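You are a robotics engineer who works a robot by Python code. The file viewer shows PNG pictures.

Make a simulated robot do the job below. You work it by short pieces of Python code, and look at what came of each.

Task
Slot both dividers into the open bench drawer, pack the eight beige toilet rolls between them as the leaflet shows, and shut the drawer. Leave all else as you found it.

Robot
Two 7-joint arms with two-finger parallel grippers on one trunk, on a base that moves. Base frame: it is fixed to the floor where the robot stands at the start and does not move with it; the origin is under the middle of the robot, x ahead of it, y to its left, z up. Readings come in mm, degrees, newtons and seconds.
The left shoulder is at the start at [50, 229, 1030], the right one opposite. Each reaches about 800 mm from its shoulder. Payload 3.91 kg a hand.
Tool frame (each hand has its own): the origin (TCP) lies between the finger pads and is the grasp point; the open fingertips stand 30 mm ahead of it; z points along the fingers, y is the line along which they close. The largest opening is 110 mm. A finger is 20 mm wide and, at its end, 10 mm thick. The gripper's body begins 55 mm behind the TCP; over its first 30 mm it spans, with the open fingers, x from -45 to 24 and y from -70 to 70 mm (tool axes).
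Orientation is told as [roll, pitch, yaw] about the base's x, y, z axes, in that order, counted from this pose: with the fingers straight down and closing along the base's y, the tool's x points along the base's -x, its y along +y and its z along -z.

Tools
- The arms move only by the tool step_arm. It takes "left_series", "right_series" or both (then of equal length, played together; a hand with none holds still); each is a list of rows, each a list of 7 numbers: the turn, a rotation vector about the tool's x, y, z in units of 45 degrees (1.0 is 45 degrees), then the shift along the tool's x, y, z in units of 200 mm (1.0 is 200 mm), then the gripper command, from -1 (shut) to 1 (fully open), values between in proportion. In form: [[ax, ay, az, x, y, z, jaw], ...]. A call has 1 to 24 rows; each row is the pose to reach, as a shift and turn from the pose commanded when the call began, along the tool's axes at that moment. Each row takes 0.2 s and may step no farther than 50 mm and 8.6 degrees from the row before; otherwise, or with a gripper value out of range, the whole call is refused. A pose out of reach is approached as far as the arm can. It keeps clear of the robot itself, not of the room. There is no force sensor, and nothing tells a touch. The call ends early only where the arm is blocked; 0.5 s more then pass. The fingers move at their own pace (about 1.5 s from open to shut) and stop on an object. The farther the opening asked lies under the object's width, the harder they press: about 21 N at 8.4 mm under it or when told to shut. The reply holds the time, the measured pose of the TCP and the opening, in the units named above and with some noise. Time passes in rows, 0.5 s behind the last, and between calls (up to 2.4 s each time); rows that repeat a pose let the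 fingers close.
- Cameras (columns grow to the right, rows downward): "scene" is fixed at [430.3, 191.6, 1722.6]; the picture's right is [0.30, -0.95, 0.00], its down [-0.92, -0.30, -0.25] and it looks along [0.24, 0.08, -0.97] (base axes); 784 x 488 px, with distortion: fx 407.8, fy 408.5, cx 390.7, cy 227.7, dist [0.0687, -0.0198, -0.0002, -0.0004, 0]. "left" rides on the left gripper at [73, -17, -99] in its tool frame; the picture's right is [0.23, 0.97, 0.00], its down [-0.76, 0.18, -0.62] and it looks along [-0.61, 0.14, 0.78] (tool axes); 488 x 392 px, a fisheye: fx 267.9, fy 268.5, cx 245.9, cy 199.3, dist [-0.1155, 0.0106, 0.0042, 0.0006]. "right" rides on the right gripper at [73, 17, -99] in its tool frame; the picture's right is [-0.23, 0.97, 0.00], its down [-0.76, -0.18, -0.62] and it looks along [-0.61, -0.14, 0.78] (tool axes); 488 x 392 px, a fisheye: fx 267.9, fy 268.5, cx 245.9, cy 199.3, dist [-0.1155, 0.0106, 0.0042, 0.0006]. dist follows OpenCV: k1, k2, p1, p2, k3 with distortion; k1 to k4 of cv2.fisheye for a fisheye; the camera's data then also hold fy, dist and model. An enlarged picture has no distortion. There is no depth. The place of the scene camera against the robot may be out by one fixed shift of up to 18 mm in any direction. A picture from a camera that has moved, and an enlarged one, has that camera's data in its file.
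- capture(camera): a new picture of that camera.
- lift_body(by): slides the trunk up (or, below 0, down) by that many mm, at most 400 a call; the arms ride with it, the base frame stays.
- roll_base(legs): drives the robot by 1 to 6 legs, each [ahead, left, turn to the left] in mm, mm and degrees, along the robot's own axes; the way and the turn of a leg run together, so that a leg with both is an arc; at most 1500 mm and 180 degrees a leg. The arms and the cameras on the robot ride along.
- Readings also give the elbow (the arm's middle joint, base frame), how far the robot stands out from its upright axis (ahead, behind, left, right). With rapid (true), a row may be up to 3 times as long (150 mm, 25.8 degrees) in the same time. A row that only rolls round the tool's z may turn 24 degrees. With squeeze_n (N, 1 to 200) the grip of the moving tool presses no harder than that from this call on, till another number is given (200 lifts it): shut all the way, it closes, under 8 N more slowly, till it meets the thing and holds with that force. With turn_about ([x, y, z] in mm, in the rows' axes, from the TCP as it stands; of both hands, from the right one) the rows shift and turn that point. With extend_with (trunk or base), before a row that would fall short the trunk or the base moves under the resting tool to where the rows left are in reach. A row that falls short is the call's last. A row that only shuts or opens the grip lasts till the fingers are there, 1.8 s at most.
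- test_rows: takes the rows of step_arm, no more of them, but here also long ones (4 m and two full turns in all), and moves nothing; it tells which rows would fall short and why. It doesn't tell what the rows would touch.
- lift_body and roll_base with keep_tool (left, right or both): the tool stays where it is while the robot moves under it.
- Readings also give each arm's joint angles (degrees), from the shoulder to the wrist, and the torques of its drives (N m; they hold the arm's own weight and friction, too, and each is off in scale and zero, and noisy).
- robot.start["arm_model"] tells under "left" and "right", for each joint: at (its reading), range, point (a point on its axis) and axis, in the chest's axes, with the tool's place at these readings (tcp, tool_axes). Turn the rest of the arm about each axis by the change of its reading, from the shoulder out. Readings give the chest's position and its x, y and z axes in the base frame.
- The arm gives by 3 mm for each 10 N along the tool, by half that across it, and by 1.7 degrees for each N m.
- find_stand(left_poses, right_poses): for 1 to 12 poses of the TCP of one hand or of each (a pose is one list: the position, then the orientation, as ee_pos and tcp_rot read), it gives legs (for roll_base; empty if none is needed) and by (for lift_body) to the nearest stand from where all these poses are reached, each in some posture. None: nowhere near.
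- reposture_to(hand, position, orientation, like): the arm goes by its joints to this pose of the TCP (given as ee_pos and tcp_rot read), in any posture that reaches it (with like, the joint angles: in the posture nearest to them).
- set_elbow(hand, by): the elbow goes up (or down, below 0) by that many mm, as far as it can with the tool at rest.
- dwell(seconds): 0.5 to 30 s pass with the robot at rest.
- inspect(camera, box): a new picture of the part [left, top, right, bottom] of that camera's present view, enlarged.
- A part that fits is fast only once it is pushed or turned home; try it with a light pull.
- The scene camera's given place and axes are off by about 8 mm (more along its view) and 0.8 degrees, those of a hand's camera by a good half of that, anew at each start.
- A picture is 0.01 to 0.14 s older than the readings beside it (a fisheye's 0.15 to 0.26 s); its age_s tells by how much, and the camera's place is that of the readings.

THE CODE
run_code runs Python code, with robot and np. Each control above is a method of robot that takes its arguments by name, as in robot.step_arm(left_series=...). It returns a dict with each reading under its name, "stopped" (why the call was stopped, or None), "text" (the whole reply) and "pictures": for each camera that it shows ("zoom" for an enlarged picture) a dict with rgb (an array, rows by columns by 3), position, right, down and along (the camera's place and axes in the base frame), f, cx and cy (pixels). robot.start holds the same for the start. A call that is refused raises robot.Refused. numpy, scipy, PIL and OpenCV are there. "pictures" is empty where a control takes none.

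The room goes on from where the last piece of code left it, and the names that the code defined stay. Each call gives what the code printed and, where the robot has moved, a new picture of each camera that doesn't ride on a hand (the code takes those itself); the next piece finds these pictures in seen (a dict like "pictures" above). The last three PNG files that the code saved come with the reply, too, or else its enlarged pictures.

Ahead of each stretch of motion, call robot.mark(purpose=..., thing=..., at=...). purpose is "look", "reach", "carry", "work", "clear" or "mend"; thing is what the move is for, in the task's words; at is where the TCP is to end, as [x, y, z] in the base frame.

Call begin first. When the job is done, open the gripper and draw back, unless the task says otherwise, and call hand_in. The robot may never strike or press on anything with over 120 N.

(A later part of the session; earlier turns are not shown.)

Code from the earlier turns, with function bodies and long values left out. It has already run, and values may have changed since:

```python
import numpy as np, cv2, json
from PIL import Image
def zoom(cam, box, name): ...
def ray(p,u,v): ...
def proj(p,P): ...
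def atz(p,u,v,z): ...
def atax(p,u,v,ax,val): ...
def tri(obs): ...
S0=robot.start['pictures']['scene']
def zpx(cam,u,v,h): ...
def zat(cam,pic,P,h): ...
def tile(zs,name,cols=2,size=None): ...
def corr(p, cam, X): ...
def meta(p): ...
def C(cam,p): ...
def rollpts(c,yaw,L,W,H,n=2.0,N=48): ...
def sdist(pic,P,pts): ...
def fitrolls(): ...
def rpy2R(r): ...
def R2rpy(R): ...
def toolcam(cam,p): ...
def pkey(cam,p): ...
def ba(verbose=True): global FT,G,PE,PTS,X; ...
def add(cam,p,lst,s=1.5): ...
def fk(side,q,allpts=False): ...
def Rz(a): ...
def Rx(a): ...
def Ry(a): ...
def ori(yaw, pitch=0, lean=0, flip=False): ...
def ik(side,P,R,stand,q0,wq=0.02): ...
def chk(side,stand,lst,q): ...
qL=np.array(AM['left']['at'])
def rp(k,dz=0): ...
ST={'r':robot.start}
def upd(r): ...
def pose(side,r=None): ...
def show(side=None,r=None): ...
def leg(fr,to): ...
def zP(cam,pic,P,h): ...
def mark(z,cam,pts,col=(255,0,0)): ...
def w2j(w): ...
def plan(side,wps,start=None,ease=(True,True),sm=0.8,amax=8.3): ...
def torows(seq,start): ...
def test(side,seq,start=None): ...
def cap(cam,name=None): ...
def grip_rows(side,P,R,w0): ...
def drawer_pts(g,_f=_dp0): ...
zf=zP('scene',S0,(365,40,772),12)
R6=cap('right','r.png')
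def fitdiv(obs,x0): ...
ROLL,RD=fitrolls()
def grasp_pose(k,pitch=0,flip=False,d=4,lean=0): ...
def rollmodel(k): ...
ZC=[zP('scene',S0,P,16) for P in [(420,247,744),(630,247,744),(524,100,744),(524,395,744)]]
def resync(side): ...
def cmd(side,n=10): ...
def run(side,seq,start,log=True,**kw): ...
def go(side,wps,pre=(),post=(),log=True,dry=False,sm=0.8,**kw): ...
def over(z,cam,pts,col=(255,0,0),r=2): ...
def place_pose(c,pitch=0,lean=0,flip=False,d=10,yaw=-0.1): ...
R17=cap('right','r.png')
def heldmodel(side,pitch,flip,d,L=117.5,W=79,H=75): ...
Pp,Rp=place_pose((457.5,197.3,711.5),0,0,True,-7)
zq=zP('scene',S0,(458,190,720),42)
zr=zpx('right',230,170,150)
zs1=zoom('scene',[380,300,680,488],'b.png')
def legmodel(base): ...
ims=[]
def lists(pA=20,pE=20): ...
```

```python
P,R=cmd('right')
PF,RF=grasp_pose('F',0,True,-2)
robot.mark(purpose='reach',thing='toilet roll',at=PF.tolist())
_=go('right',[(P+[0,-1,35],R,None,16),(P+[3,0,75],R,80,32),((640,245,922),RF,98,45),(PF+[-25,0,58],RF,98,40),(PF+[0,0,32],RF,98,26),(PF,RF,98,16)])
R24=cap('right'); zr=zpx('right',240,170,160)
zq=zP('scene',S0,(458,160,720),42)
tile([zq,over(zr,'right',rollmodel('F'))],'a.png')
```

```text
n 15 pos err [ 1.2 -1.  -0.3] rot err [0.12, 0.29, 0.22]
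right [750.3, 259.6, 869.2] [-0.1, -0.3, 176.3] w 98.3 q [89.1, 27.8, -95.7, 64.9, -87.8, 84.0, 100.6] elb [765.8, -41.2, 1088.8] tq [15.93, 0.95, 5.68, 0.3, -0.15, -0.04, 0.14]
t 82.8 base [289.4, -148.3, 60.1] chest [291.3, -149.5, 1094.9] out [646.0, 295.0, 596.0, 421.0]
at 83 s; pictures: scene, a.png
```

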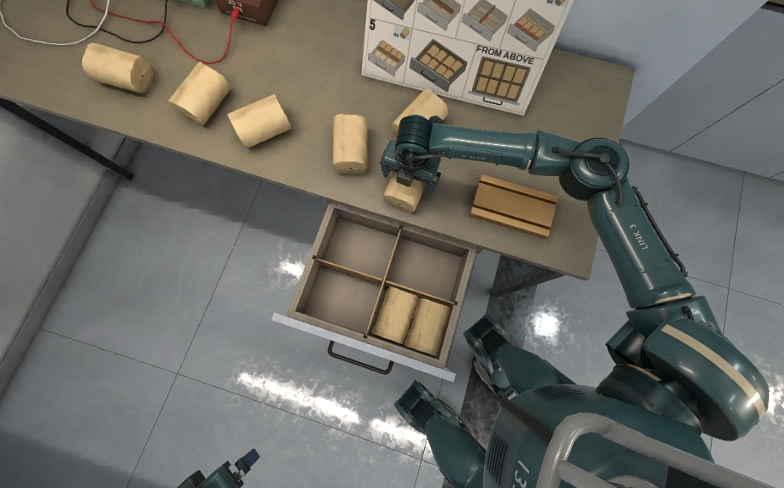

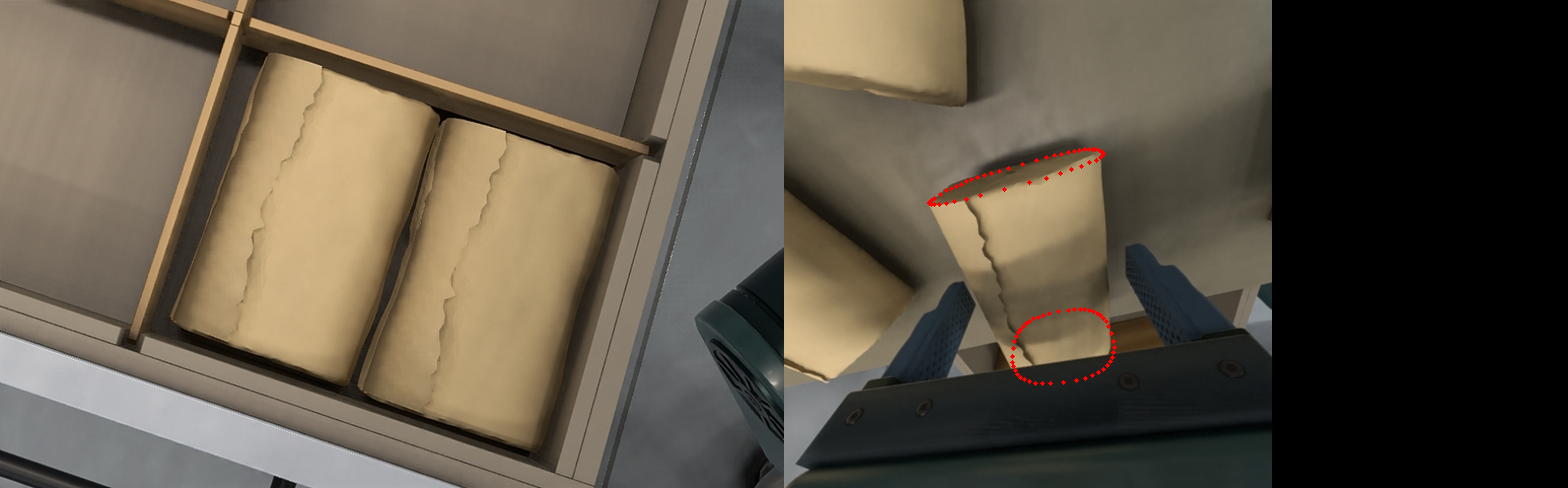

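```python
_=go('right',[],pre=[(PF,RF,w2j(88))],post=[-1.0,-1.0,-1.0],squeeze_n=4)
R25=cap('right')
P,R=cmd('right')
Ph,Rh=place_pose((458,364,808),0,14,True,-2)
if 55<ST['r']['right_grip_width']<76:
    robot.mark(purpose='carry',thing='toilet roll',at=[458,363,735])
    _=go('right',[(P+[0,0,22],R,None,13),(P+[-70,20,50],R,None,32),(Ph+[25,-6,55],Rh,None,42),(Ph+[0,0,20],Rh,None,26),(Ph,Rh,None,16)])
    R26=cap('right','r.png')
    EDGE=np.array([[x,y,744.4] for x in range(400,650,20) for y in (245.7,249)]+[[x,y,744.4] for y in range(80,420,20) for x in (522.8,526.3)]+[[x,y,764] for x in range(400,650,20) for y in (75.3,419.4)]+[[x,y,764] for y in range(80,420,20) for x in (393.1,654.9)])
    def chkpics(side,c,pitch,flip,d):
        zq=zP('scene',S0,c,42); zr=zpx(side,244,170,150); M=heldmodel(side,pitch,flip,d)
        a=over(zr,side,EDGE,(0,255,0),1); zr=dict(zr,rgb=a)
        tile([over(zq,'scene',M),over(zr,side,M)],'a.png'); return zq,zr
    zq,zr=chkpics('right',(458,350,790),0,True,-2)
```

```text
n 4 pos err [-0.2 -0.  -0.2] rot err [0.12, 0.29, 0.22]
right [748.9, 260.6, 869.3] [-0.1, -0.3, 176.3] w 67.6 q [89.1, 27.8, -95.7, 64.9, -87.9, 84.0, 100.5] elb [765.8, -41.2, 1088.8] tq [16.19, 1.29, 5.43, 0.8, -0.12, 0.03, 0.1]
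t 85.7 base [289.4, -148.3, 60.1] chest [291.2, -149.5, 1094.8] out [645.0, 295.0, 597.0, 421.0]
n 14 pos err [-0.2 -1.2  0.1] rot err [-0.1, -0.1, -0.0]
right [457.8, 355.1, 839.1] [-13.9, 0.1, 179.9] w 67.6 q [85.9, -4.6, -98.7, 64.2, -99.4, 70.1, 131.6] elb [631.7, 67.0, 1069.8] tq [14.91, 0.75, 5.72, 0.56, -0.37, -0.37, 0.12]
t 89.0 base [289.4, -148.3, 60.1] chest [291.5, -148.6, 1096.6] out [568.0, 295.0, 597.0, 295.0]
at 89 s; pictures: scene, r.png, a.png
```

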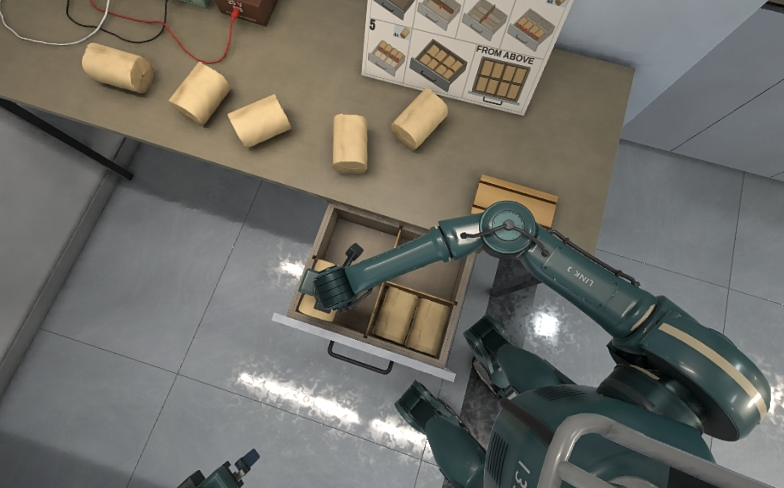

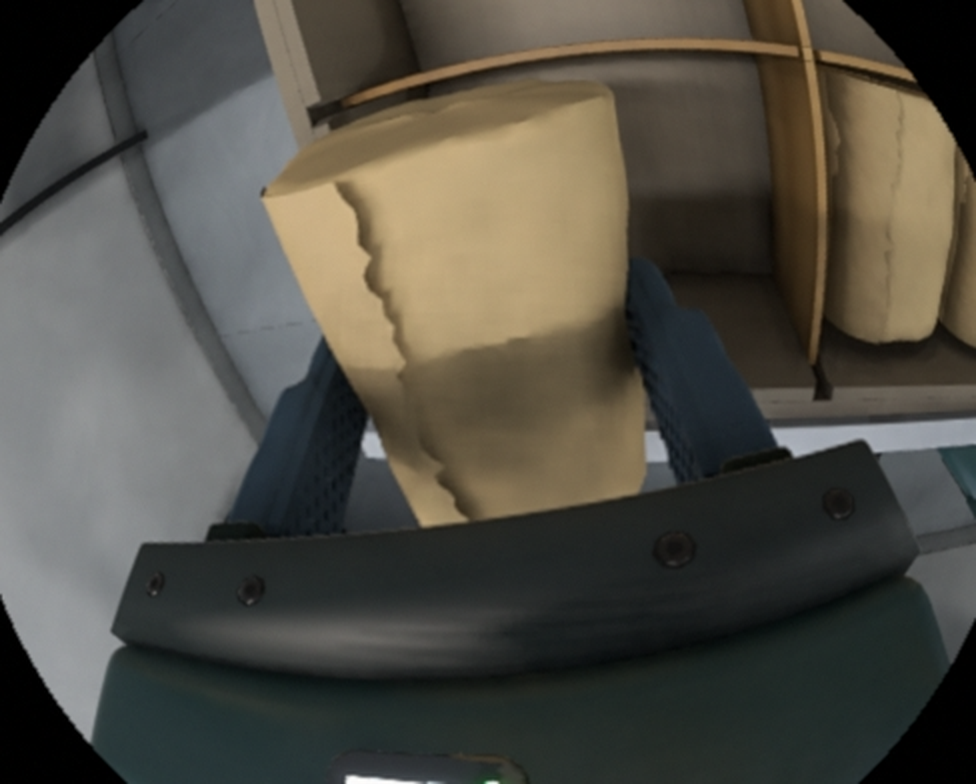

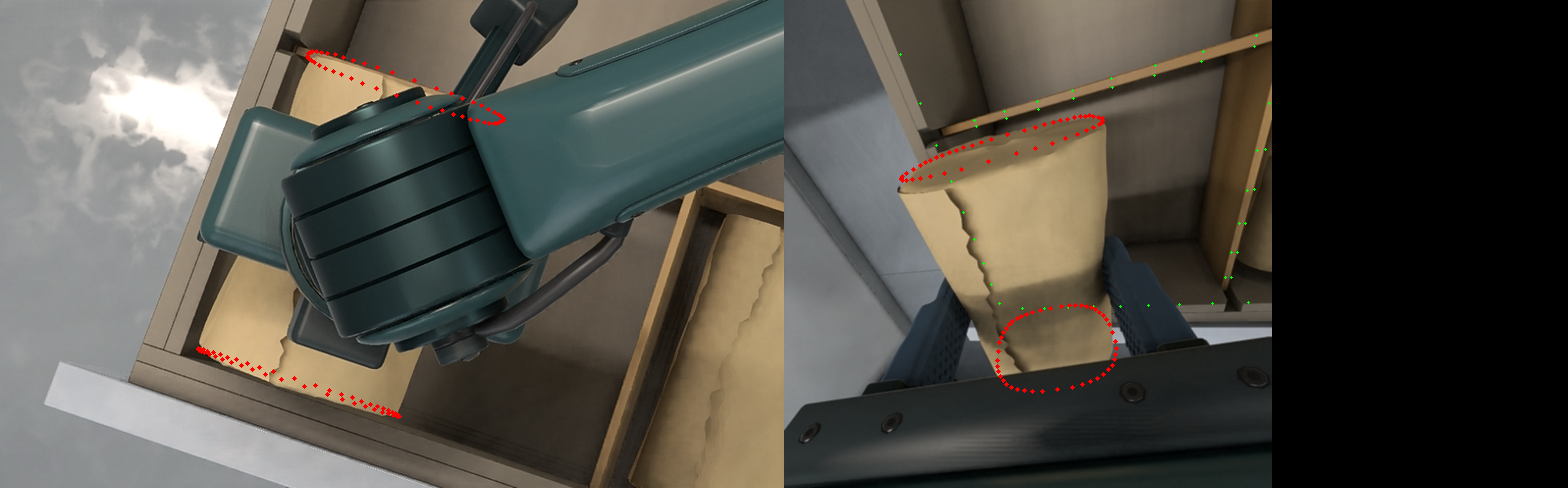

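```python
Pp,Rp=place_pose((458.8,370.7,703.3),0,14,True,-2)
_=go('right',[(Pp+[0,-5,80],Rp,None,16),(Pp+[0,-3,25],Rp,None,20),(Pp,Rp,None,10)],post=[w2j(78),w2j(78)])
R27=cap('right','r.png'); zq,zr=chkpics('right',(458,350,720),0,True,-2)
# clearance of the body (box at drawer height) along the coming drive
def basepath(fr,legs,n=30):
    out=[]; p=np.array(fr,float)
    for a,l,t in legs:
        for k in range(n):
            h=p[2]+t/n/2; p=p+np.r_[Rz(h)[:2,:2]@np.array([a,l])/n,t/n]; out.append(p)
    return np.array(out)
OB=np.array([(357,y) for y in range(32,464,8)]+[(x,y) for x in range(357,665,10) for y in (32,463)]+[(319,y) for y in range(168,330,8)],float)
def clear(path):
    m=[]
    for x,y,h in path:
        q=(OB-[x,y])@Rz(h)[:2,:2]
        d=np.hypot(np.maximum(0,np.maximum(q[:,0]-65,-295-q[:,0])),np.maximum(0,np.abs(q[:,1])-215)); m.append(d.min())
    return np.array(m)
B0=np.array([290.,-148.8,60.1]); S2=(220,475,-3)
print(clear(basepath(B0,[leg(B0,S2)])).round(0))
mid=np.array([150,130,24.]); print(clear(basepath(B0,[leg(B0,mid),leg(mid,S2)],15)).round(0))
```

```text
n 10 pos err [-1.3 -1.4  1.3] rot err [-0.2, 0.0, 0.0]
right [457.5, 361.6, 735.6] [-13.8, 0.0, 179.9] w 77.9 q [74.6, -10.0, -103.5, 50.3, -103.9, 60.9, 126.4] elb [596.4, 67.8, 1012.9] tq [15.17, 0.03, 4.61, 1.2, -0.18, -0.14, 0.16]
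t 91.3 base [289.4, -148.3, 60.1] chest [291.5, -148.6, 1096.6] out [579.0, 295.0, 597.0, 295.0]
[116. 107.  99.  91.  84.  78.  72.  66.  61.  57.  53.  50.  47.  45.
  44.  43.  46.  52.  56.  52.  49.  47.  45.  44.  44.  45.  47.  47.
  45.  42.]
[118. 112. 107. 102.  97.  93.  90.  87.  85.  83.  82.  82.  82.  83.
  84.  81.  79.  77.  78.  73.  68.  63.  60.  57.  54.  53.  52.  50.
  46.  42.]
at 91 s; pictures: scene, r.png, a.png
```

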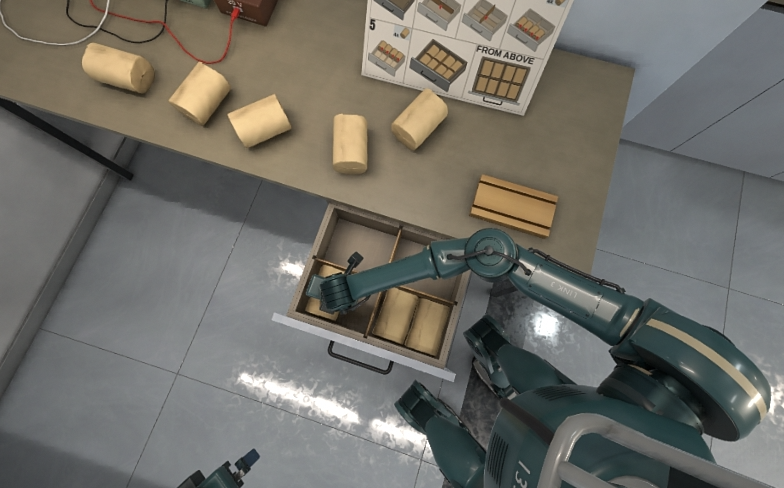

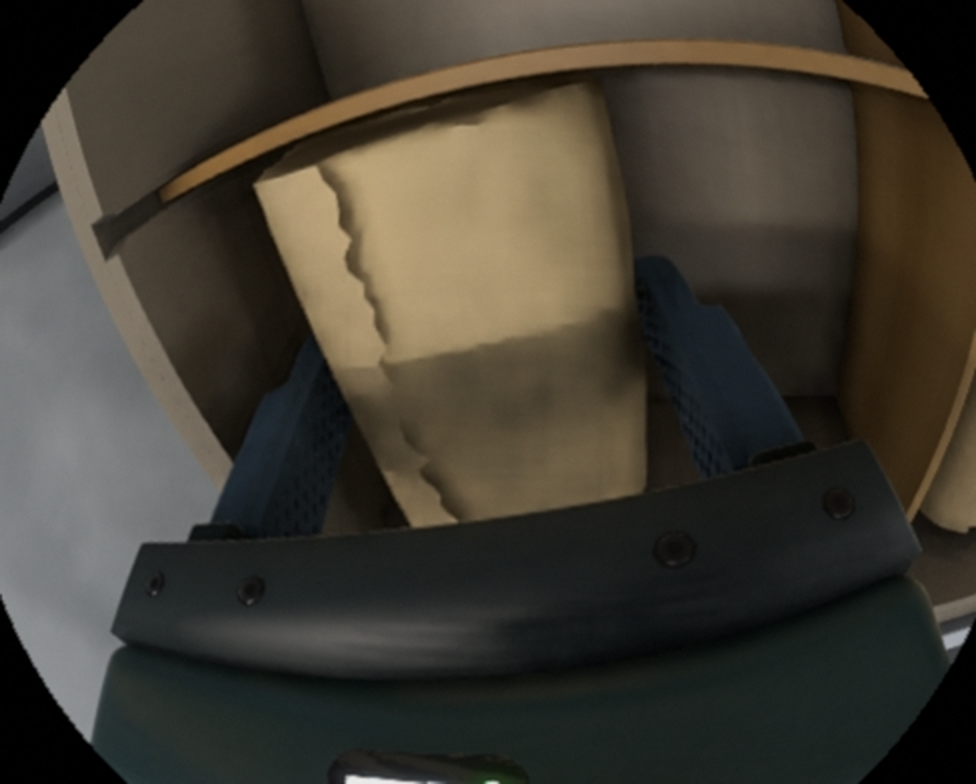

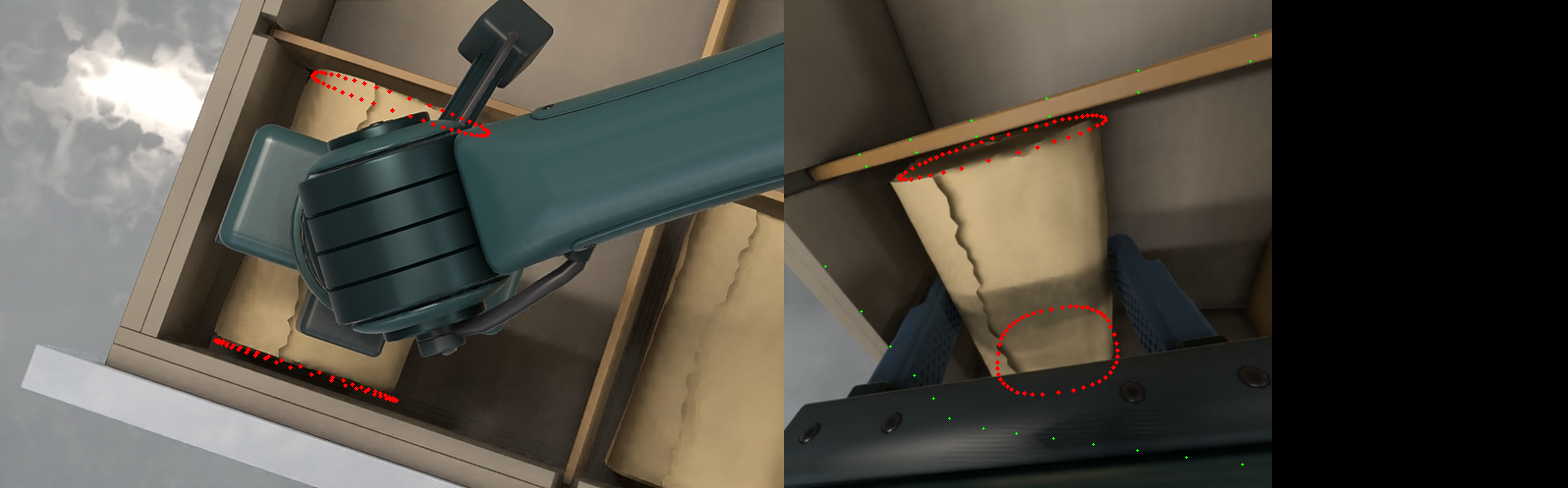

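```python
def loc(P): return Rz(-60.1)@(P-[290,-149,0])
a,b=C('right',R6),C('right',R17)
for n,(u1,v1),(u2,v2) in [('shell low',(258,290),(1680-976,140)),('shell top mid',(203,478),(1873-976,238)),('shell top inner',(160,465),(1855-976,272)),('shell top outer',(238,468),(1880-976,205))]:
    P,e=tri([(a,u1/2,v1/2),(b,u2/2,v2/2)]); print(n,loc(P),e)
P,e=tri([(C('scene',zs1),325,135),(b,(1680-976)/2,70)]); print('low by scene',loc(P),e)
P,R=cmd('right')
PK=np.array([800,0,960.])
robot.mark(purpose='clear',thing='toilet roll',at=PK.tolist())
_=go('right',[(P-R[:,2]*45,R,None,20),(P-R[:,2]*45+[5,-10,60],R,85,36),((630,160,935),ori(18,0,5,True),98,46),(PK,ori(40,5,0,True),98,46)])
zq=zP('scene',S0,(458,340,720),42); Image.fromarray(zq['rgb']).save('a.png')
```

```text
shell low [ 124.9 -135.   516.3] [0.3, 0.3]
shell top mid [   1.3 -130.2  671.4] [1.7, 1.7]
shell top inner [ 30.2 -91.2 689.6] [5.6, 5.6]
shell top outer [   1.5 -163.8  658.3] [7.8, 7.8]
low by scene [ 111.2 -140.6  490.7] [0.5, 0.5]
n 16 pos err [ 0.3 -0.7 -1.1] rot err [-0.13, 0.15, -0.2]
right [800.3, -0.7, 958.9] [0.0, 4.8, -140.2] w 97.7 q [102.8, 79.6, -93.6, 117.6, -87.8, 94.4, 58.0] elb [812.1, -308.1, 1109.9] tq [7.14, -1.23, 5.9, 0.26, -0.15, 0.07, 0.1]
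t 95.0 base [289.4, -148.3, 60.1] chest [291.1, -149.6, 1094.3] out [465.0, 295.0, 597.0, 593.0]
at 95 s; pictures: scene, a.png
```

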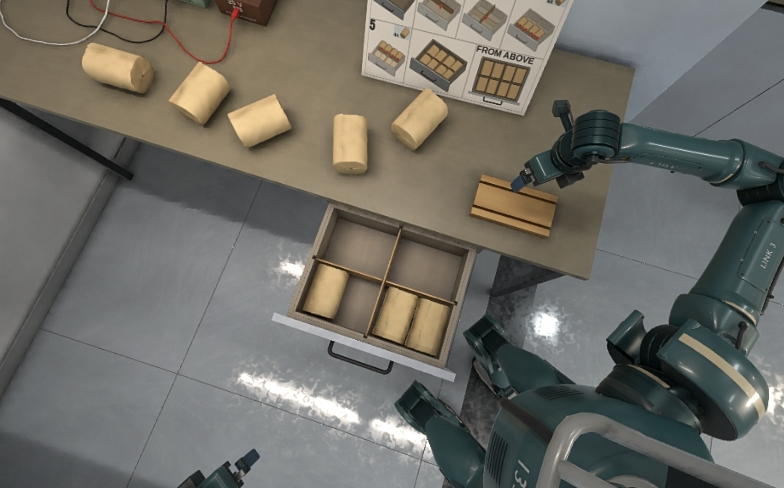

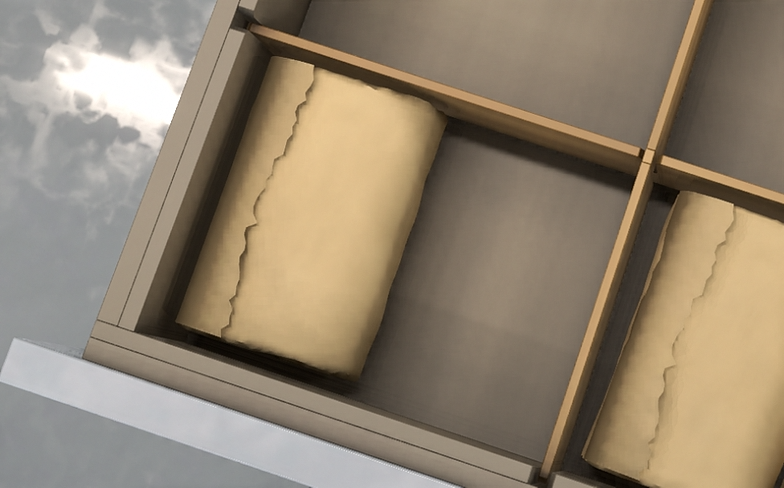

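```python
c=C('scene',zq)
print('F right side',[atz(c,u,v,697) for u,v in [(446,120),(405,245),(362,376)]],'left',[atz(c,u,v,712) for u,v in [(272,57),(222,190),(176,324)]])
PC,RC=grasp_pose('C',0,False,-7)
robot.mark(purpose='reach',thing='toilet roll',at=PC.tolist())
lg=leg(B0,S2); print(lg)
r=upd(robot.roll_base(legs=[lg])); show()
resync('left'); resync('right')
L1=cap('left','l.png'); R28=cap('right','r.png')
```

```text
F right side [array([517.4, 338.8, 697. ]), array([461.4, 337.7, 697. ]), array([404.2, 336.7, 697. ])] left [array([518.6, 416.8, 712. ]), array([458.7, 417.2, 712. ]), array([400.6, 415.9, 712. ])]
[249.03787826134288, 611.8563948174625, -63.1]
STOPPED stopped in leg 1: the robot was blocked; the commanded pose is now the measured one
left [113.1, 500.4, 893.1] [0.1, 0.0, 51.4] w 110.1 q [13.1, 81.5, -9.1, 107.2, 83.2, -96.3, 18.5] elb [-125.3, 319.9, 1051.4] tq [9.2, 9.05, 6.96, 0.0, 0.07, -0.12, -0.18]
right [767.3, -4.0, 959.6] [0.0, 4.8, -148.8] w 97.7 q [102.9, 79.5, -93.5, 117.6, -87.8, 94.5, 58.2] elb [730.6, -309.5, 1108.7] tq [7.4, -0.87, 5.65, 0.18, -0.16, -0.06, 0.12]
t 100.7 base [243.2, -73.9, 51.3] chest [240.5, -74.9, 1094.1] out [465.0, 295.0, 596.0, 593.0]
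at 101 s; pictures: scene, l.png, r.png
```

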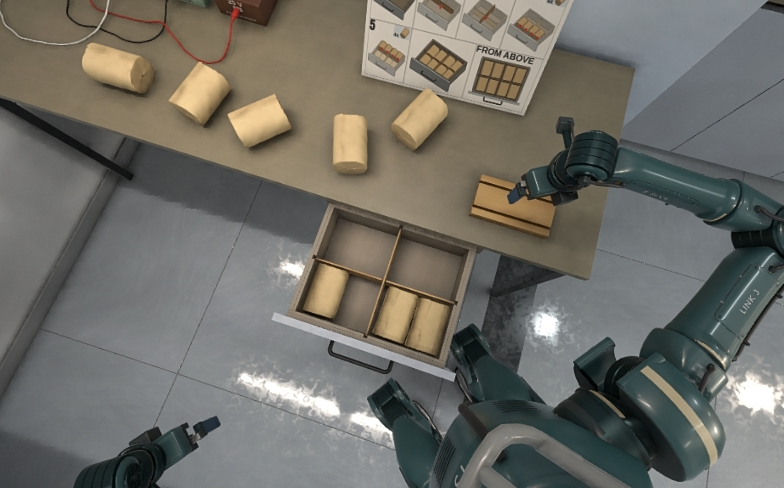

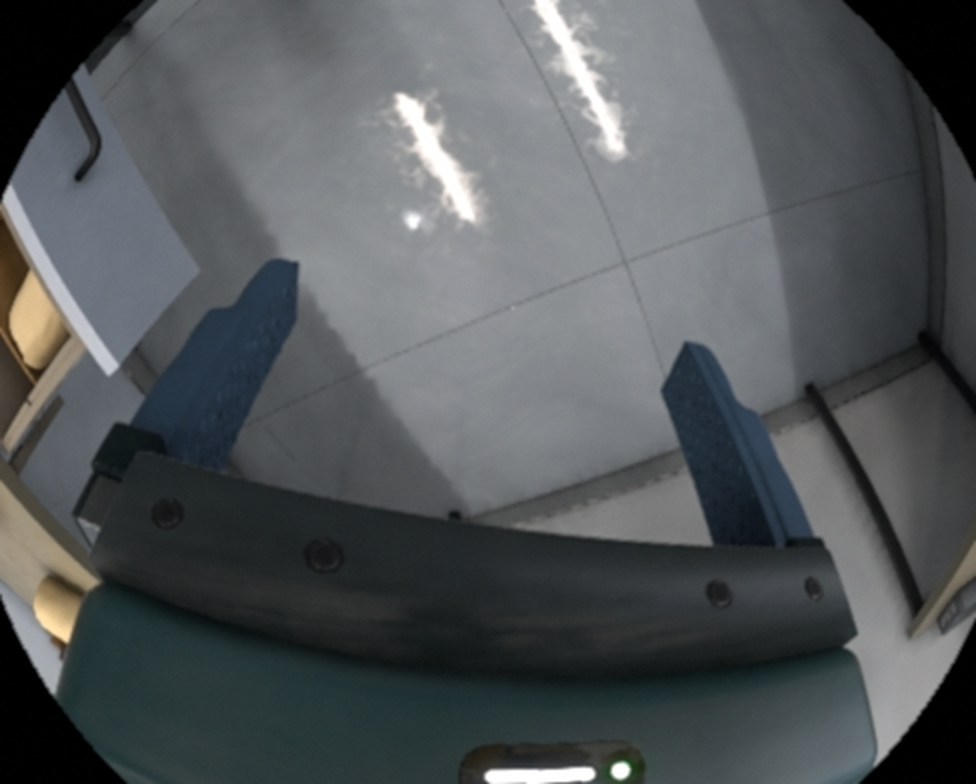

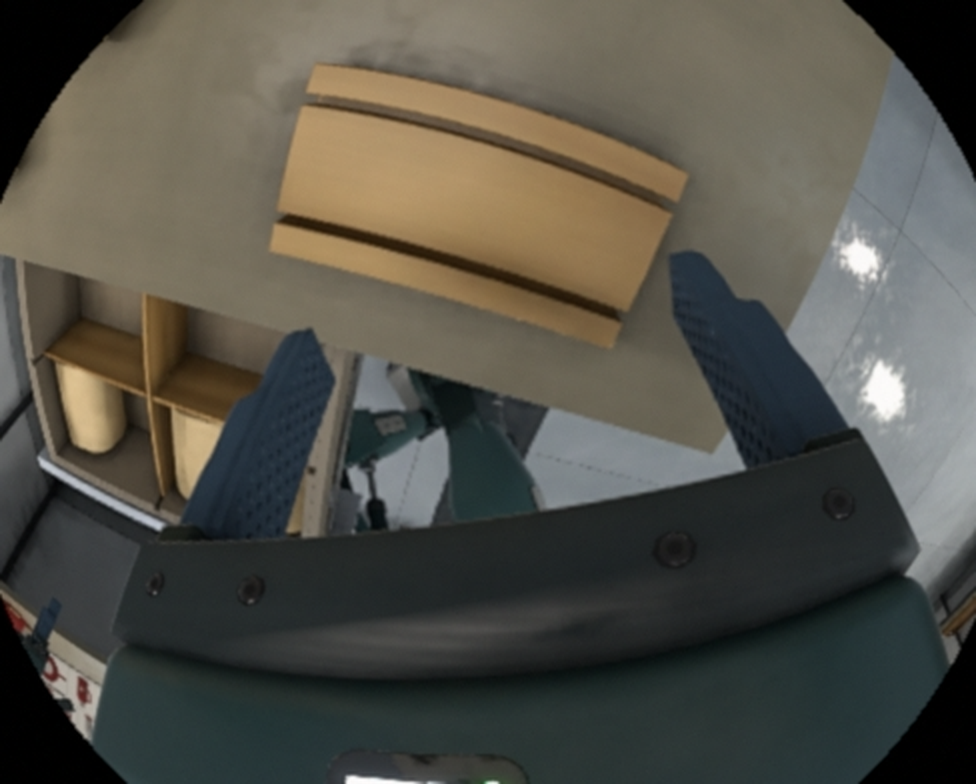

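```python
print(r['text'][-400:])
zf3=zP('scene',S0,(365,40,772),12); z_a=zoom('scene',[350,300,560,460],'b.png')
ZC2=[zP('scene',S0,P,16) for P in [(420,247,744),(524,395,744)]]
tile([zf,zf3,ZC[0]['rgb']//2+ZC2[0]['rgb']//2,ZC[3]['rgb']//2+ZC2[1]['rgb']//2],'a.png')
c=C('left',L1); print('panel bottom left',atax(c,198/2,270/2,0,357),'top',atax(c,112/2,374/2,0,376.5))
zr=robot.inspect(camera='right',box=[150,160,290,290])['pictures']['zoom']; Image.fromarray(np.clip(cv2.resize(zr['rgb'],(976,976))*1.6,0,255).astype(np.uint8)).save('c.png')
```

```text
7, 5.65, 0.18, -0.16, -0.06, 0.12]
right_elbow: [730.6, -309.5, 1108.7]
trunk travel left (down, up): [-315.0, 188.0]
robot x, y, heading: [243.2, -73.9, 51.3]
stands out: [465.0, 295.0, 596.0, 593.0]
chest position: [240.5, -74.9, 1094.1]
chest axes: [[0.6243, 0.7812, 0.0], [-0.7812, 0.6243, 0.0], [0.0, 0.0, 1.0]]
stopped in leg 1: the robot was blocked; the commanded pose is now the measured one
panel bottom left [357.  459.4 642.5] top [376.5 463.  767.4]
at 101 s; pictures: b.png, a.png, c.png
```

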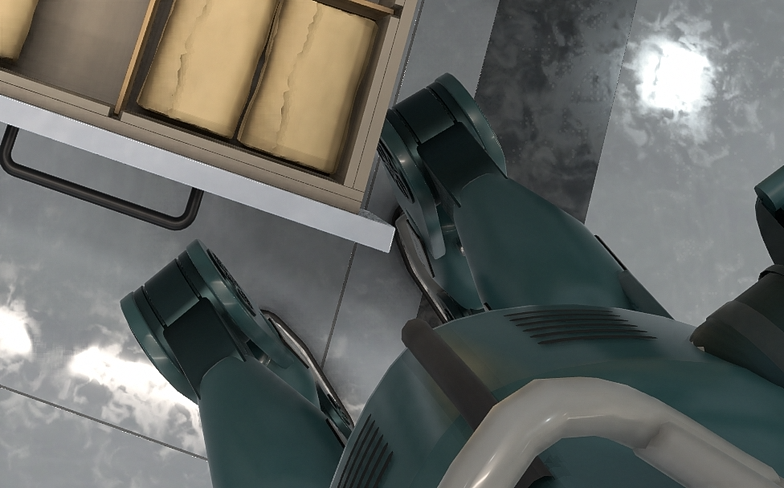

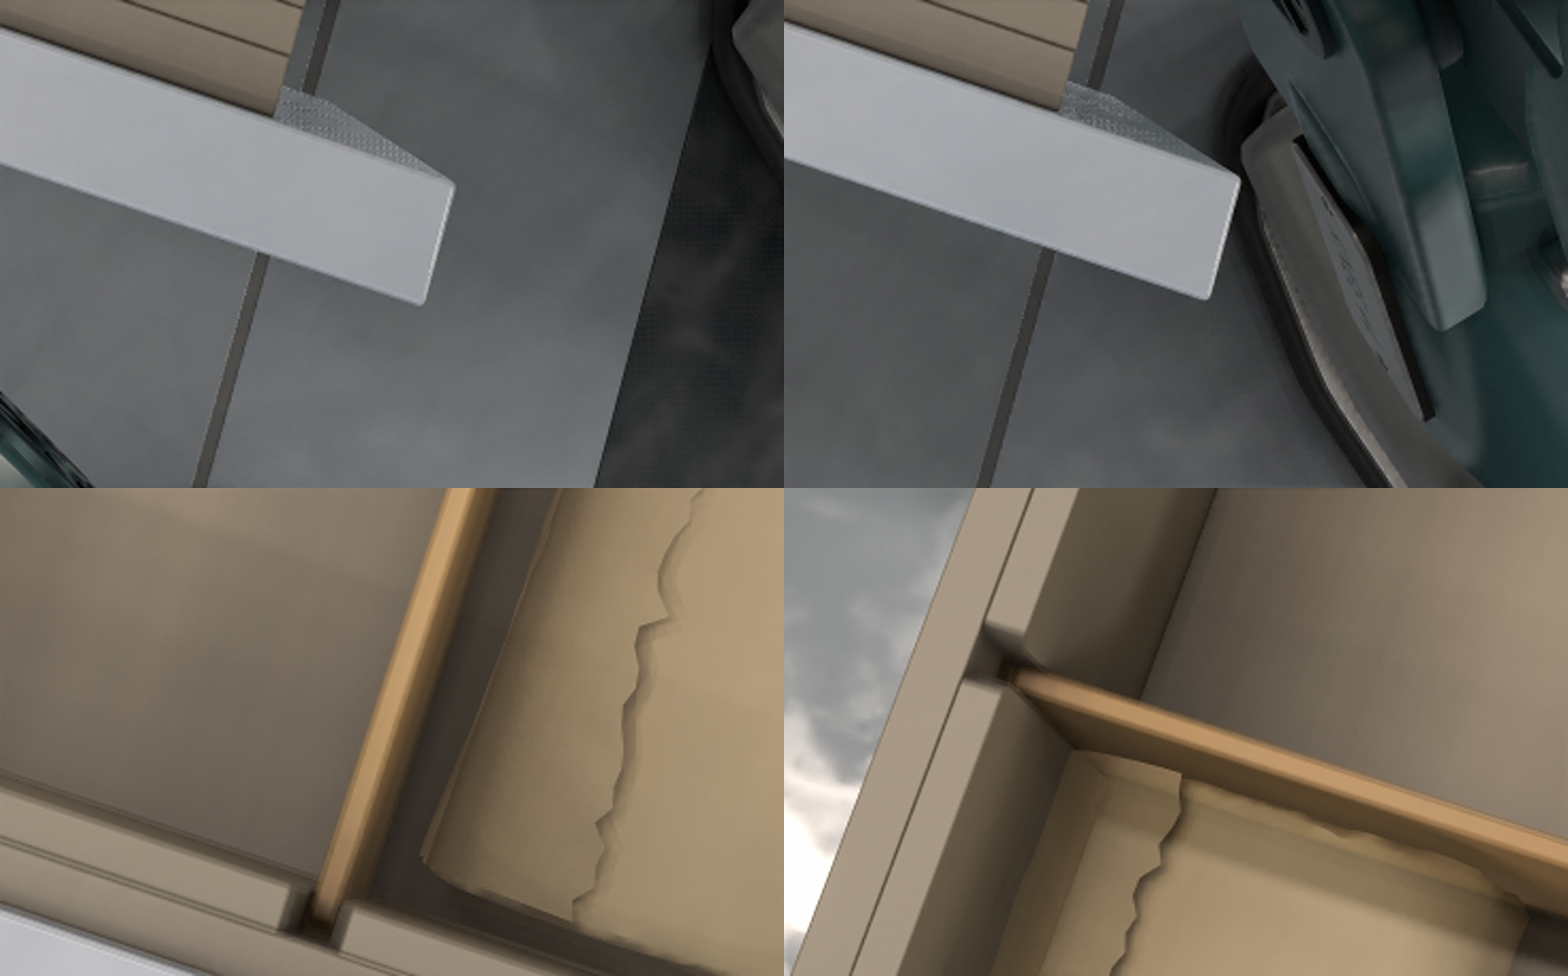

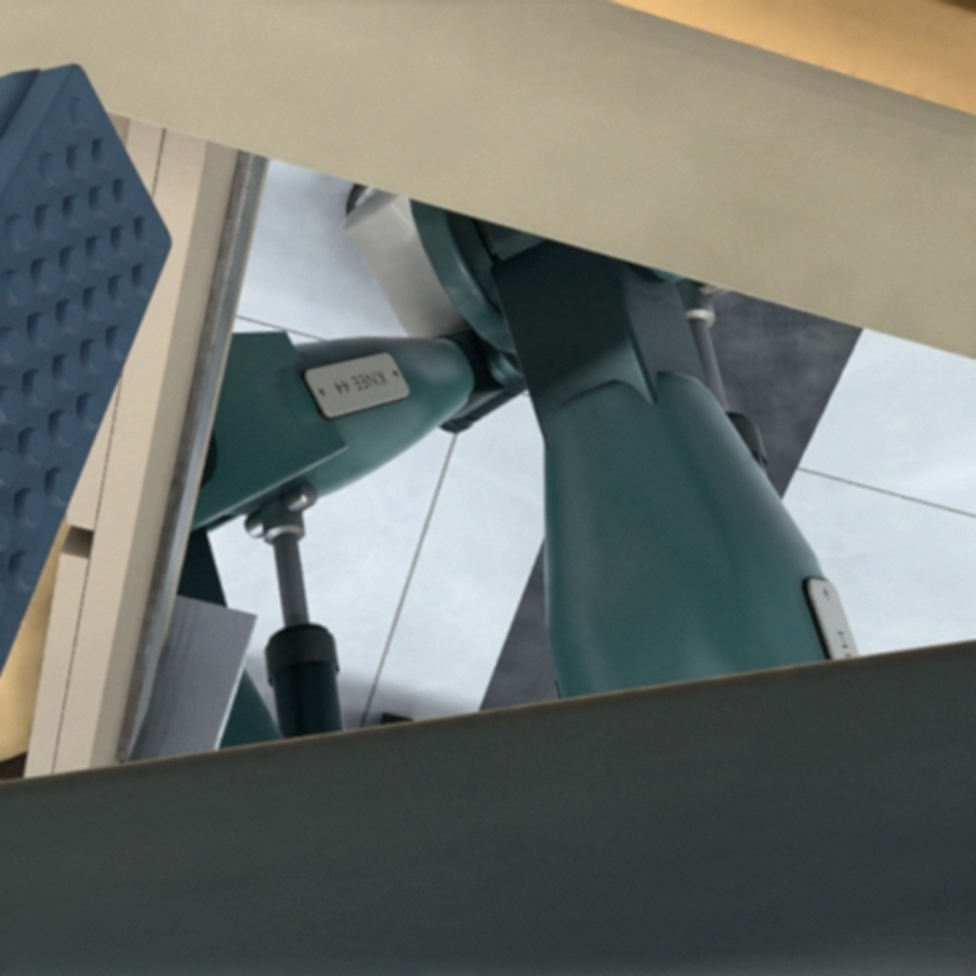

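```python
def clear(path,fx=150,hw=230):
    m=[]
    for x,y,h in path:
        q=(OB-[x,y])@Rz(h)[:2,:2]
        d=np.hypot(np.maximum(0,np.maximum(q[:,0]-fx,-295-q[:,0])),np.maximum(0,np.abs(q[:,1])-hw)); m.append(d.min())
    return np.array(m)
print('first arc',clear(basepath((0,0,0),[leg(np.zeros(3),B0)],15)).round(0))
B1=np.array([241.5,-74.5,51.3]); SL=np.array([285,655,-60.])
for W in [(40,230,0),(20,300,-8),(0,330,-10)]:
    W=np.array(W,float); print(W,clear(basepath(B1,[leg(B1,W),leg(W,SL)],15)).round(0))
st=(*SL,1094)
gl=[('ready',(800,635,950),ori(-45.6)),('C',*grasp_pose('C',0,False,-7)),('Cin',*place_pose((458,297.5,711.5),0,0,False,-7)),
('E',*grasp_pose('E',10,False,-2)),('Ein',*place_pose((590.5,124,703),10,-14,False,-2)),('D',*grasp_pose('D',0,False,-7)),('Din',*place_pose((590.5,197,711.5),0,0,False,-7)),
('B',*grasp_pose('B',0,False,-2)),('Bin',*place_pose((590.5,370,703),0,14,False,-2)),('A',*grasp_pose('A2',0,False,-7)),('A-',*grasp_pose('A',0,False,-7)),('Ain',*place_pose((590.5,297.5,711.5),0,0,False,-7))]
q=chk('left',st,gl,qL)
q=chk('right',st,[('pre',(280,247,740),ori(0,50,0,True)),('end',(625,247,720),ori(0,50,0,True))],np.array(ST['r']['right_joint angles']))
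```

```text
first arc [168. 167. 166. 164. 153. 141. 129. 118. 106.  95.  83.  72.  61.  50.
  40.]
[ 40. 230.   0.] [ 11.  17.  24.  32.  41.  50.  61.  72.  84.  96. 105. 110. 116. 122.
 129. 123. 118. 113. 110.  98.  87.  78.  70.  63.  58.  54.  52.  50.
  51.  52.]
[ 20. 300.  -8.] [ 12.  21.  30.  41.  53.  66.  80.  95. 111. 118. 126. 135. 144. 143.
 142. 137. 133. 122. 111. 101.  91.  83.  75.  69.  63.  59.  56.  53.
  52.  52.]
[  0. 330. -10.] [ 14.  23.  35.  47.  61.  76.  92. 110. 125. 135. 145. 155. 162. 163.
 165. 159. 151. 138. 126. 115. 104.  95.  86.  78.  72.  66.  61.  57.
  54.  52.]
ready      [ -38.   73.   57.  127.   89. -112.   38.] err 0.0 elbow [ 750.  910. 1028.] d 309
C          [ -44.   67.   48.  130.   78. -102.   37.] err 0.0 elbow [ 728.  928. 1006.] d 292
Cin        [  33.   -2.  -51.   90.   26. -112.  116.] err 0.1 elbow [577. 557. 843.] d 459
E          [ 66.  28. -38.  53.  40. -98.  45.] err 0.0 elbow [754. 566. 992.] d 563
Ein        [ 54.  -9. -47.  45.  20. -79. 100.] err 0.0 elbow [582. 476. 926.] d 579
D          [  46.   49.  -34.  100.   65. -112.  111.] err 0.1 elbow [787. 700. 960.] d 422
Din        [ 57.   3. -57.  56.  46. -93. 102.] err 0.0 elbow [639. 494. 935.] d 558
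B          [ 74. 135. -92. 127.  91. -72.  41.] err 0.0 elbow [ 613. 1013. 1151.] d 307
Bin        [ 70.  28. -95.  92.  80. -88. 126.] err 0.0 elbow [751. 559. 995.] d 453
A          [  37.  144. -107.  103.  138.  -41.   80.] err 0.1 elbow [ 604.  955. 1281.] d 411
A-         [  37.  144. -107.  103.  138.  -41. -100.] err 0.1 elbow [ 604.  955. 1281.] d 411
Ain        [ 73.  25. -96.  89.  75. -77. 126.] err 0.0 elbow [ 746.  545. 1010.] d 463
pre        [  79.   73. -129.  120. -134.    1.   11.] err 0.0 elbow [ -90.  263. 1061.] d 342
end        [  69.   13. -107.   74. -130.   16.   29.] err 0.0 elbow [212. 227. 977.] d 511
at 101 s; pictures: none, as the robot has not moved
```

```python
SL=np.array([285,650,-58.]); W=np.array([15,305,-8.])
print(clear(basepath(B1,[leg(B1,W),leg(W,SL)],15)).round(0))
PC,RC=grasp_pose('C',0,False,-7)
Tr=Rz(B1[2]-SL[2])
Pr=Tr@(PC+[0,0,70]-[SL[0],SL[1],0])+[B1[0],B1[1],0]; Rr=Tr@RC
robot.mark(purpose='reach',thing='toilet roll',at=PC.tolist())
_=go('left',[(Pr,Rr,98,32)])
r=upd(robot.roll_base(legs=[leg(B1,W),leg(W,SL)])); show()
resync('left'); resync('right')
L2=cap('left','l.png'); R29=cap('right','r.png')
```

```text
[ 13.  21.  31.  42.  54.  68.  82.  97. 114. 122. 130. 139. 148. 148.
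 148. 142. 137. 126. 115. 104.  93.  84.  76.  69.  62.  57.  53.  50.
  48.  47.]
n 5 pos err [-0.6 -0.1 -0.5] rot err [-0.14, 0.18, 0.3]
left [86.4, 401.3, 944.0] [0.1, 0.2, 64.0] w 97.7 q [24.5, 119.3, -33.4, 129.6, 107.8, -69.5, 34.4] elb [-149.0, 245.3, 1234.8] tq [5.25, 7.56, 4.95, -1.84, 0.06, 0.05, -0.1]
t 102.5 base [243.2, -73.9, 51.3] chest [240.6, -74.0, 1098.0] out [465.0, 295.0, 574.0, 593.0]
left [784.3, 635.2, 944.5] [0.0, -0.1, -45.7] w 97.7 q [24.5, 119.3, -33.3, 129.4, 107.8, -69.6, 34.3] elb [715.7, 909.6, 1233.1] tq [5.06, 7.7, 5.15, -1.81, 0.03, -0.03, -0.13]
right [174.7, 129.5, 958.9] [-0.1, 4.9, 101.6] w 97.7 q [102.6, 79.5, -93.7, 117.7, -88.0, 94.1, 58.2] elb [-101.2, 266.2, 1112.6] tq [7.38, -1.27, 6.01, 0.1, -0.16, -0.06, 0.09]
t 111.1 base [285.4, 648.9, -58.2] chest [284.7, 649.8, 1096.4] out [465.0, 295.0, 574.0, 593.0]
at 111 s; pictures: scene, l.png, r.png
```

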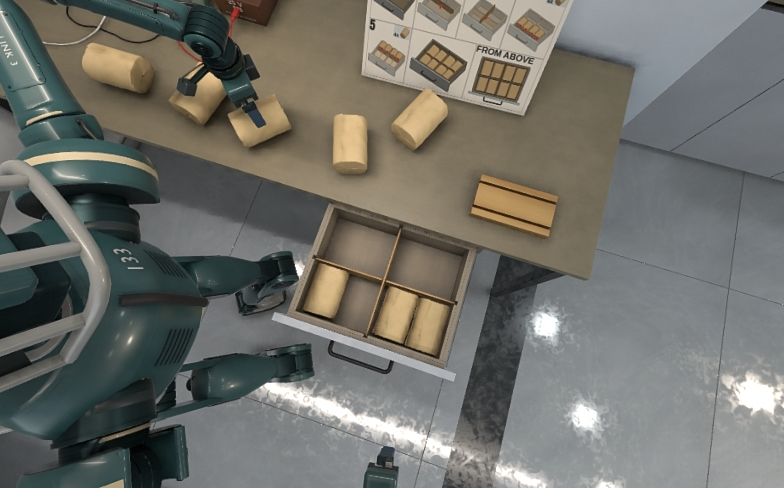

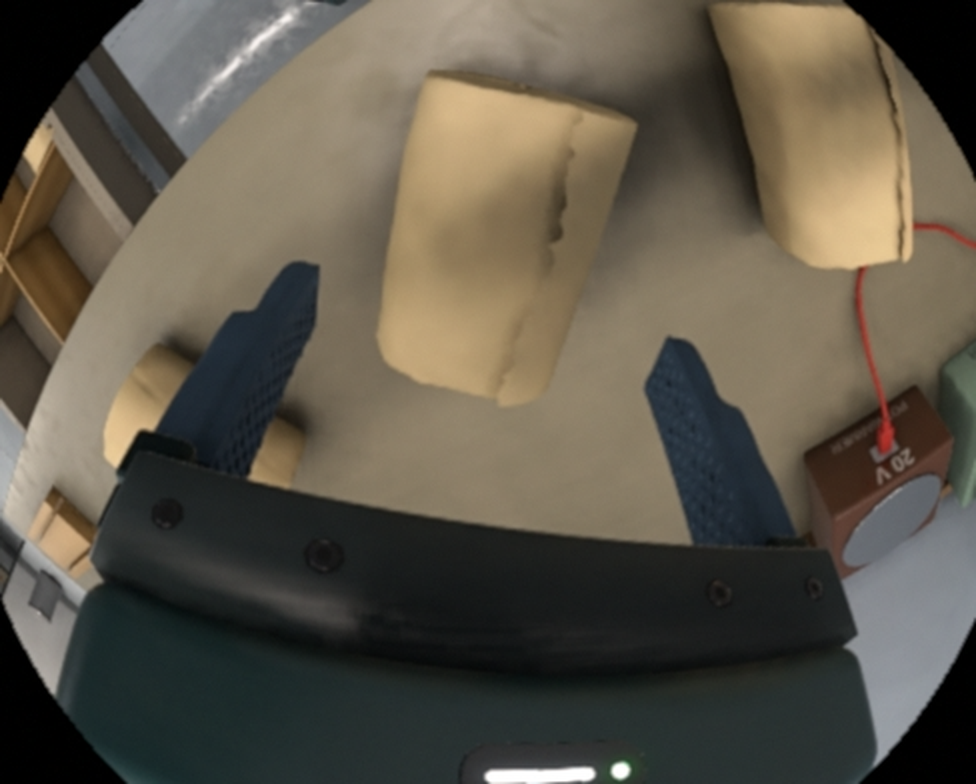

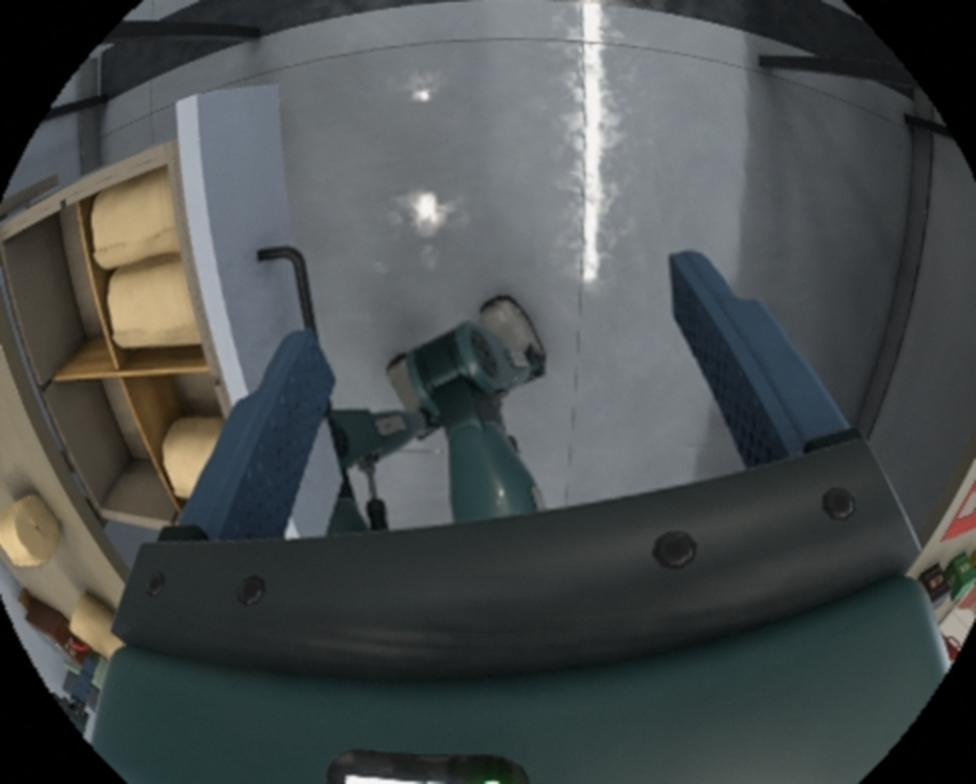

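```python
zr=zpx('left',255,120,110); zr2=zpx('left',405,70,70)
ZC2=[zP('scene',S0,P,16) for P in [(420,247,744),(524,395,744)]]
tile([over(zr,'left',rollmodel('C')),over(zr2,'left',rollmodel('B'))],'a.png')
tile([ZC[0]['rgb']//2+ZC2[0]['rgb']//2,ZC[3]['rgb']//2+ZC2[1]['rgb']//2],'b.png')
Ph,Rh=place_pose((458.5,296.5,808),0,0,False,-7)
s=go('left',[(PC,RC,98,25),(PC+[0,0,25],RC,None,25),(PC+[-90,-30,60],RC,None,40),(Ph+[30,40,60],Rh,None,45),(Ph,Rh,None,30),(Ph-[0,0,97],Rh,None,40)],dry=True)
```

```text
21 rows NOT RUN: every row is in reach
at 111 s; pictures: scene, a.png, b.png
```

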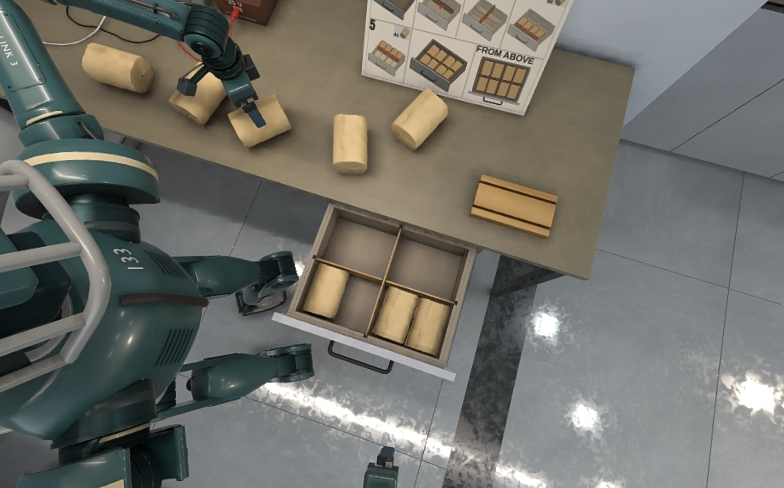

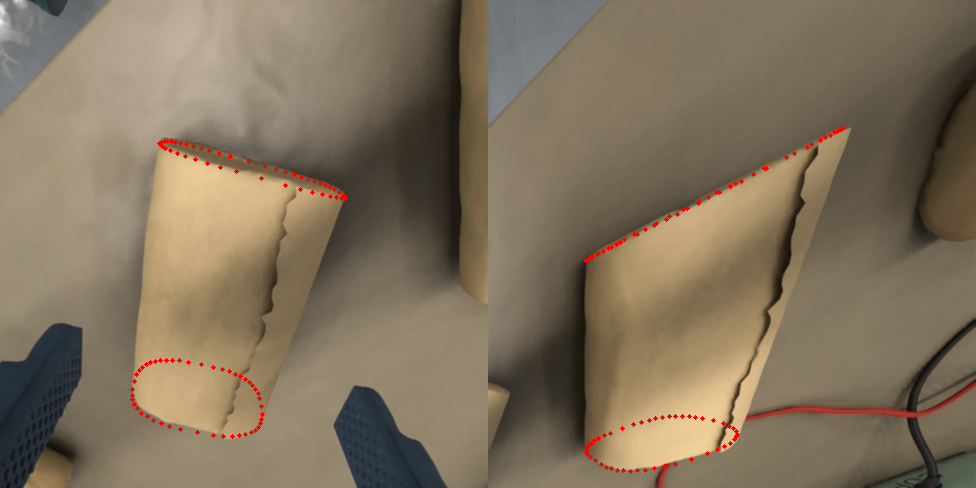

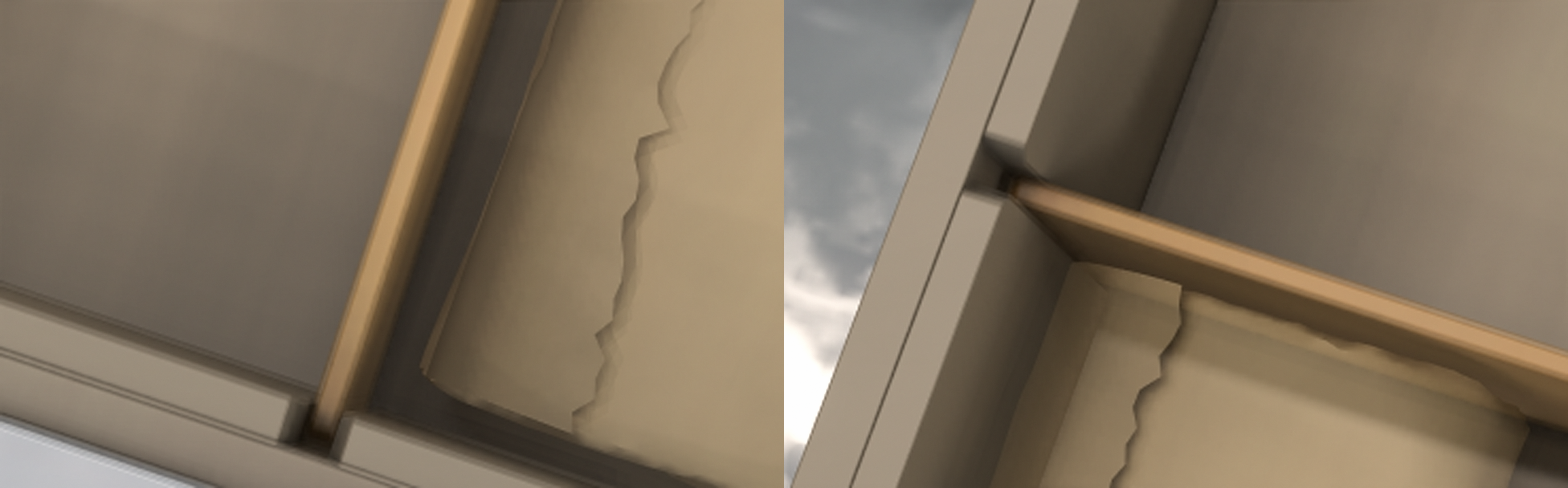

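```python
EDGE[:,0]+=0.6
robot.mark(purpose='reach',thing='toilet roll',at=PC.tolist())
_=go('left',[(PC+[0,0,30],RC,98,24),(PC,RC,92,16)],post=[-1.0,-1.0,-1.0],squeeze_n=4)
L3=cap('left')
P,R=cmd('left')
if 55<ST['r']['left_grip_width']<76:
    robot.mark(purpose='carry',thing='toilet roll',at=[458.5,296.3,748.5])
    _=go('left',[(P+[0,0,22],R,None,13),(P+[-90,-35,55],ori(-38),None,32),(Ph+[35,45,60],ori(-6),None,42),(Ph+[0,0,20],Rh,None,26),(Ph,Rh,None,16)])
    L4=cap('left','l.png'); zq,zr=chkpics('left',(458,310,790),0,False,-7)
```

```text
n 8 pos err [ 0.4  0.8 -2.2] rot err [-0.07, 0.07, -0.1]
left [785.6, 639.3, 872.3] [-0.1, 0.0, -45.7] w 66.5 q [18.6, 113.3, -40.2, 129.5, 95.7, -61.2, 38.8] elb [740.6, 898.9, 1205.6] tq [5.33, 7.92, 4.79, -1.11, 0.05, -0.15, -0.17]
t 115.2 base [285.5, 649.0, -58.2] chest [284.9, 650.1, 1096.4] out [465.0, 295.0, 587.0, 593.0]
n 18 pos err [ 1.1 -1.4 -0.7] rot err [0.2, -0.1, 0.0]
left [459.6, 295.1, 844.3] [0.2, -0.1, -0.1] w 66.5 q [78.5, 9.3, -90.4, 95.2, 78.5, -89.0, 144.2] elb [690.0, 488.1, 1042.0] tq [17.54, -0.16, 6.91, 0.66, 0.09, 0.08, -0.3]
t 120.8 base [285.6, 649.0, -58.2] chest [284.5, 650.9, 1107.3] out [465.0, 295.0, 307.0, 593.0]
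at 121 s; pictures: scene, l.png, a.png
```

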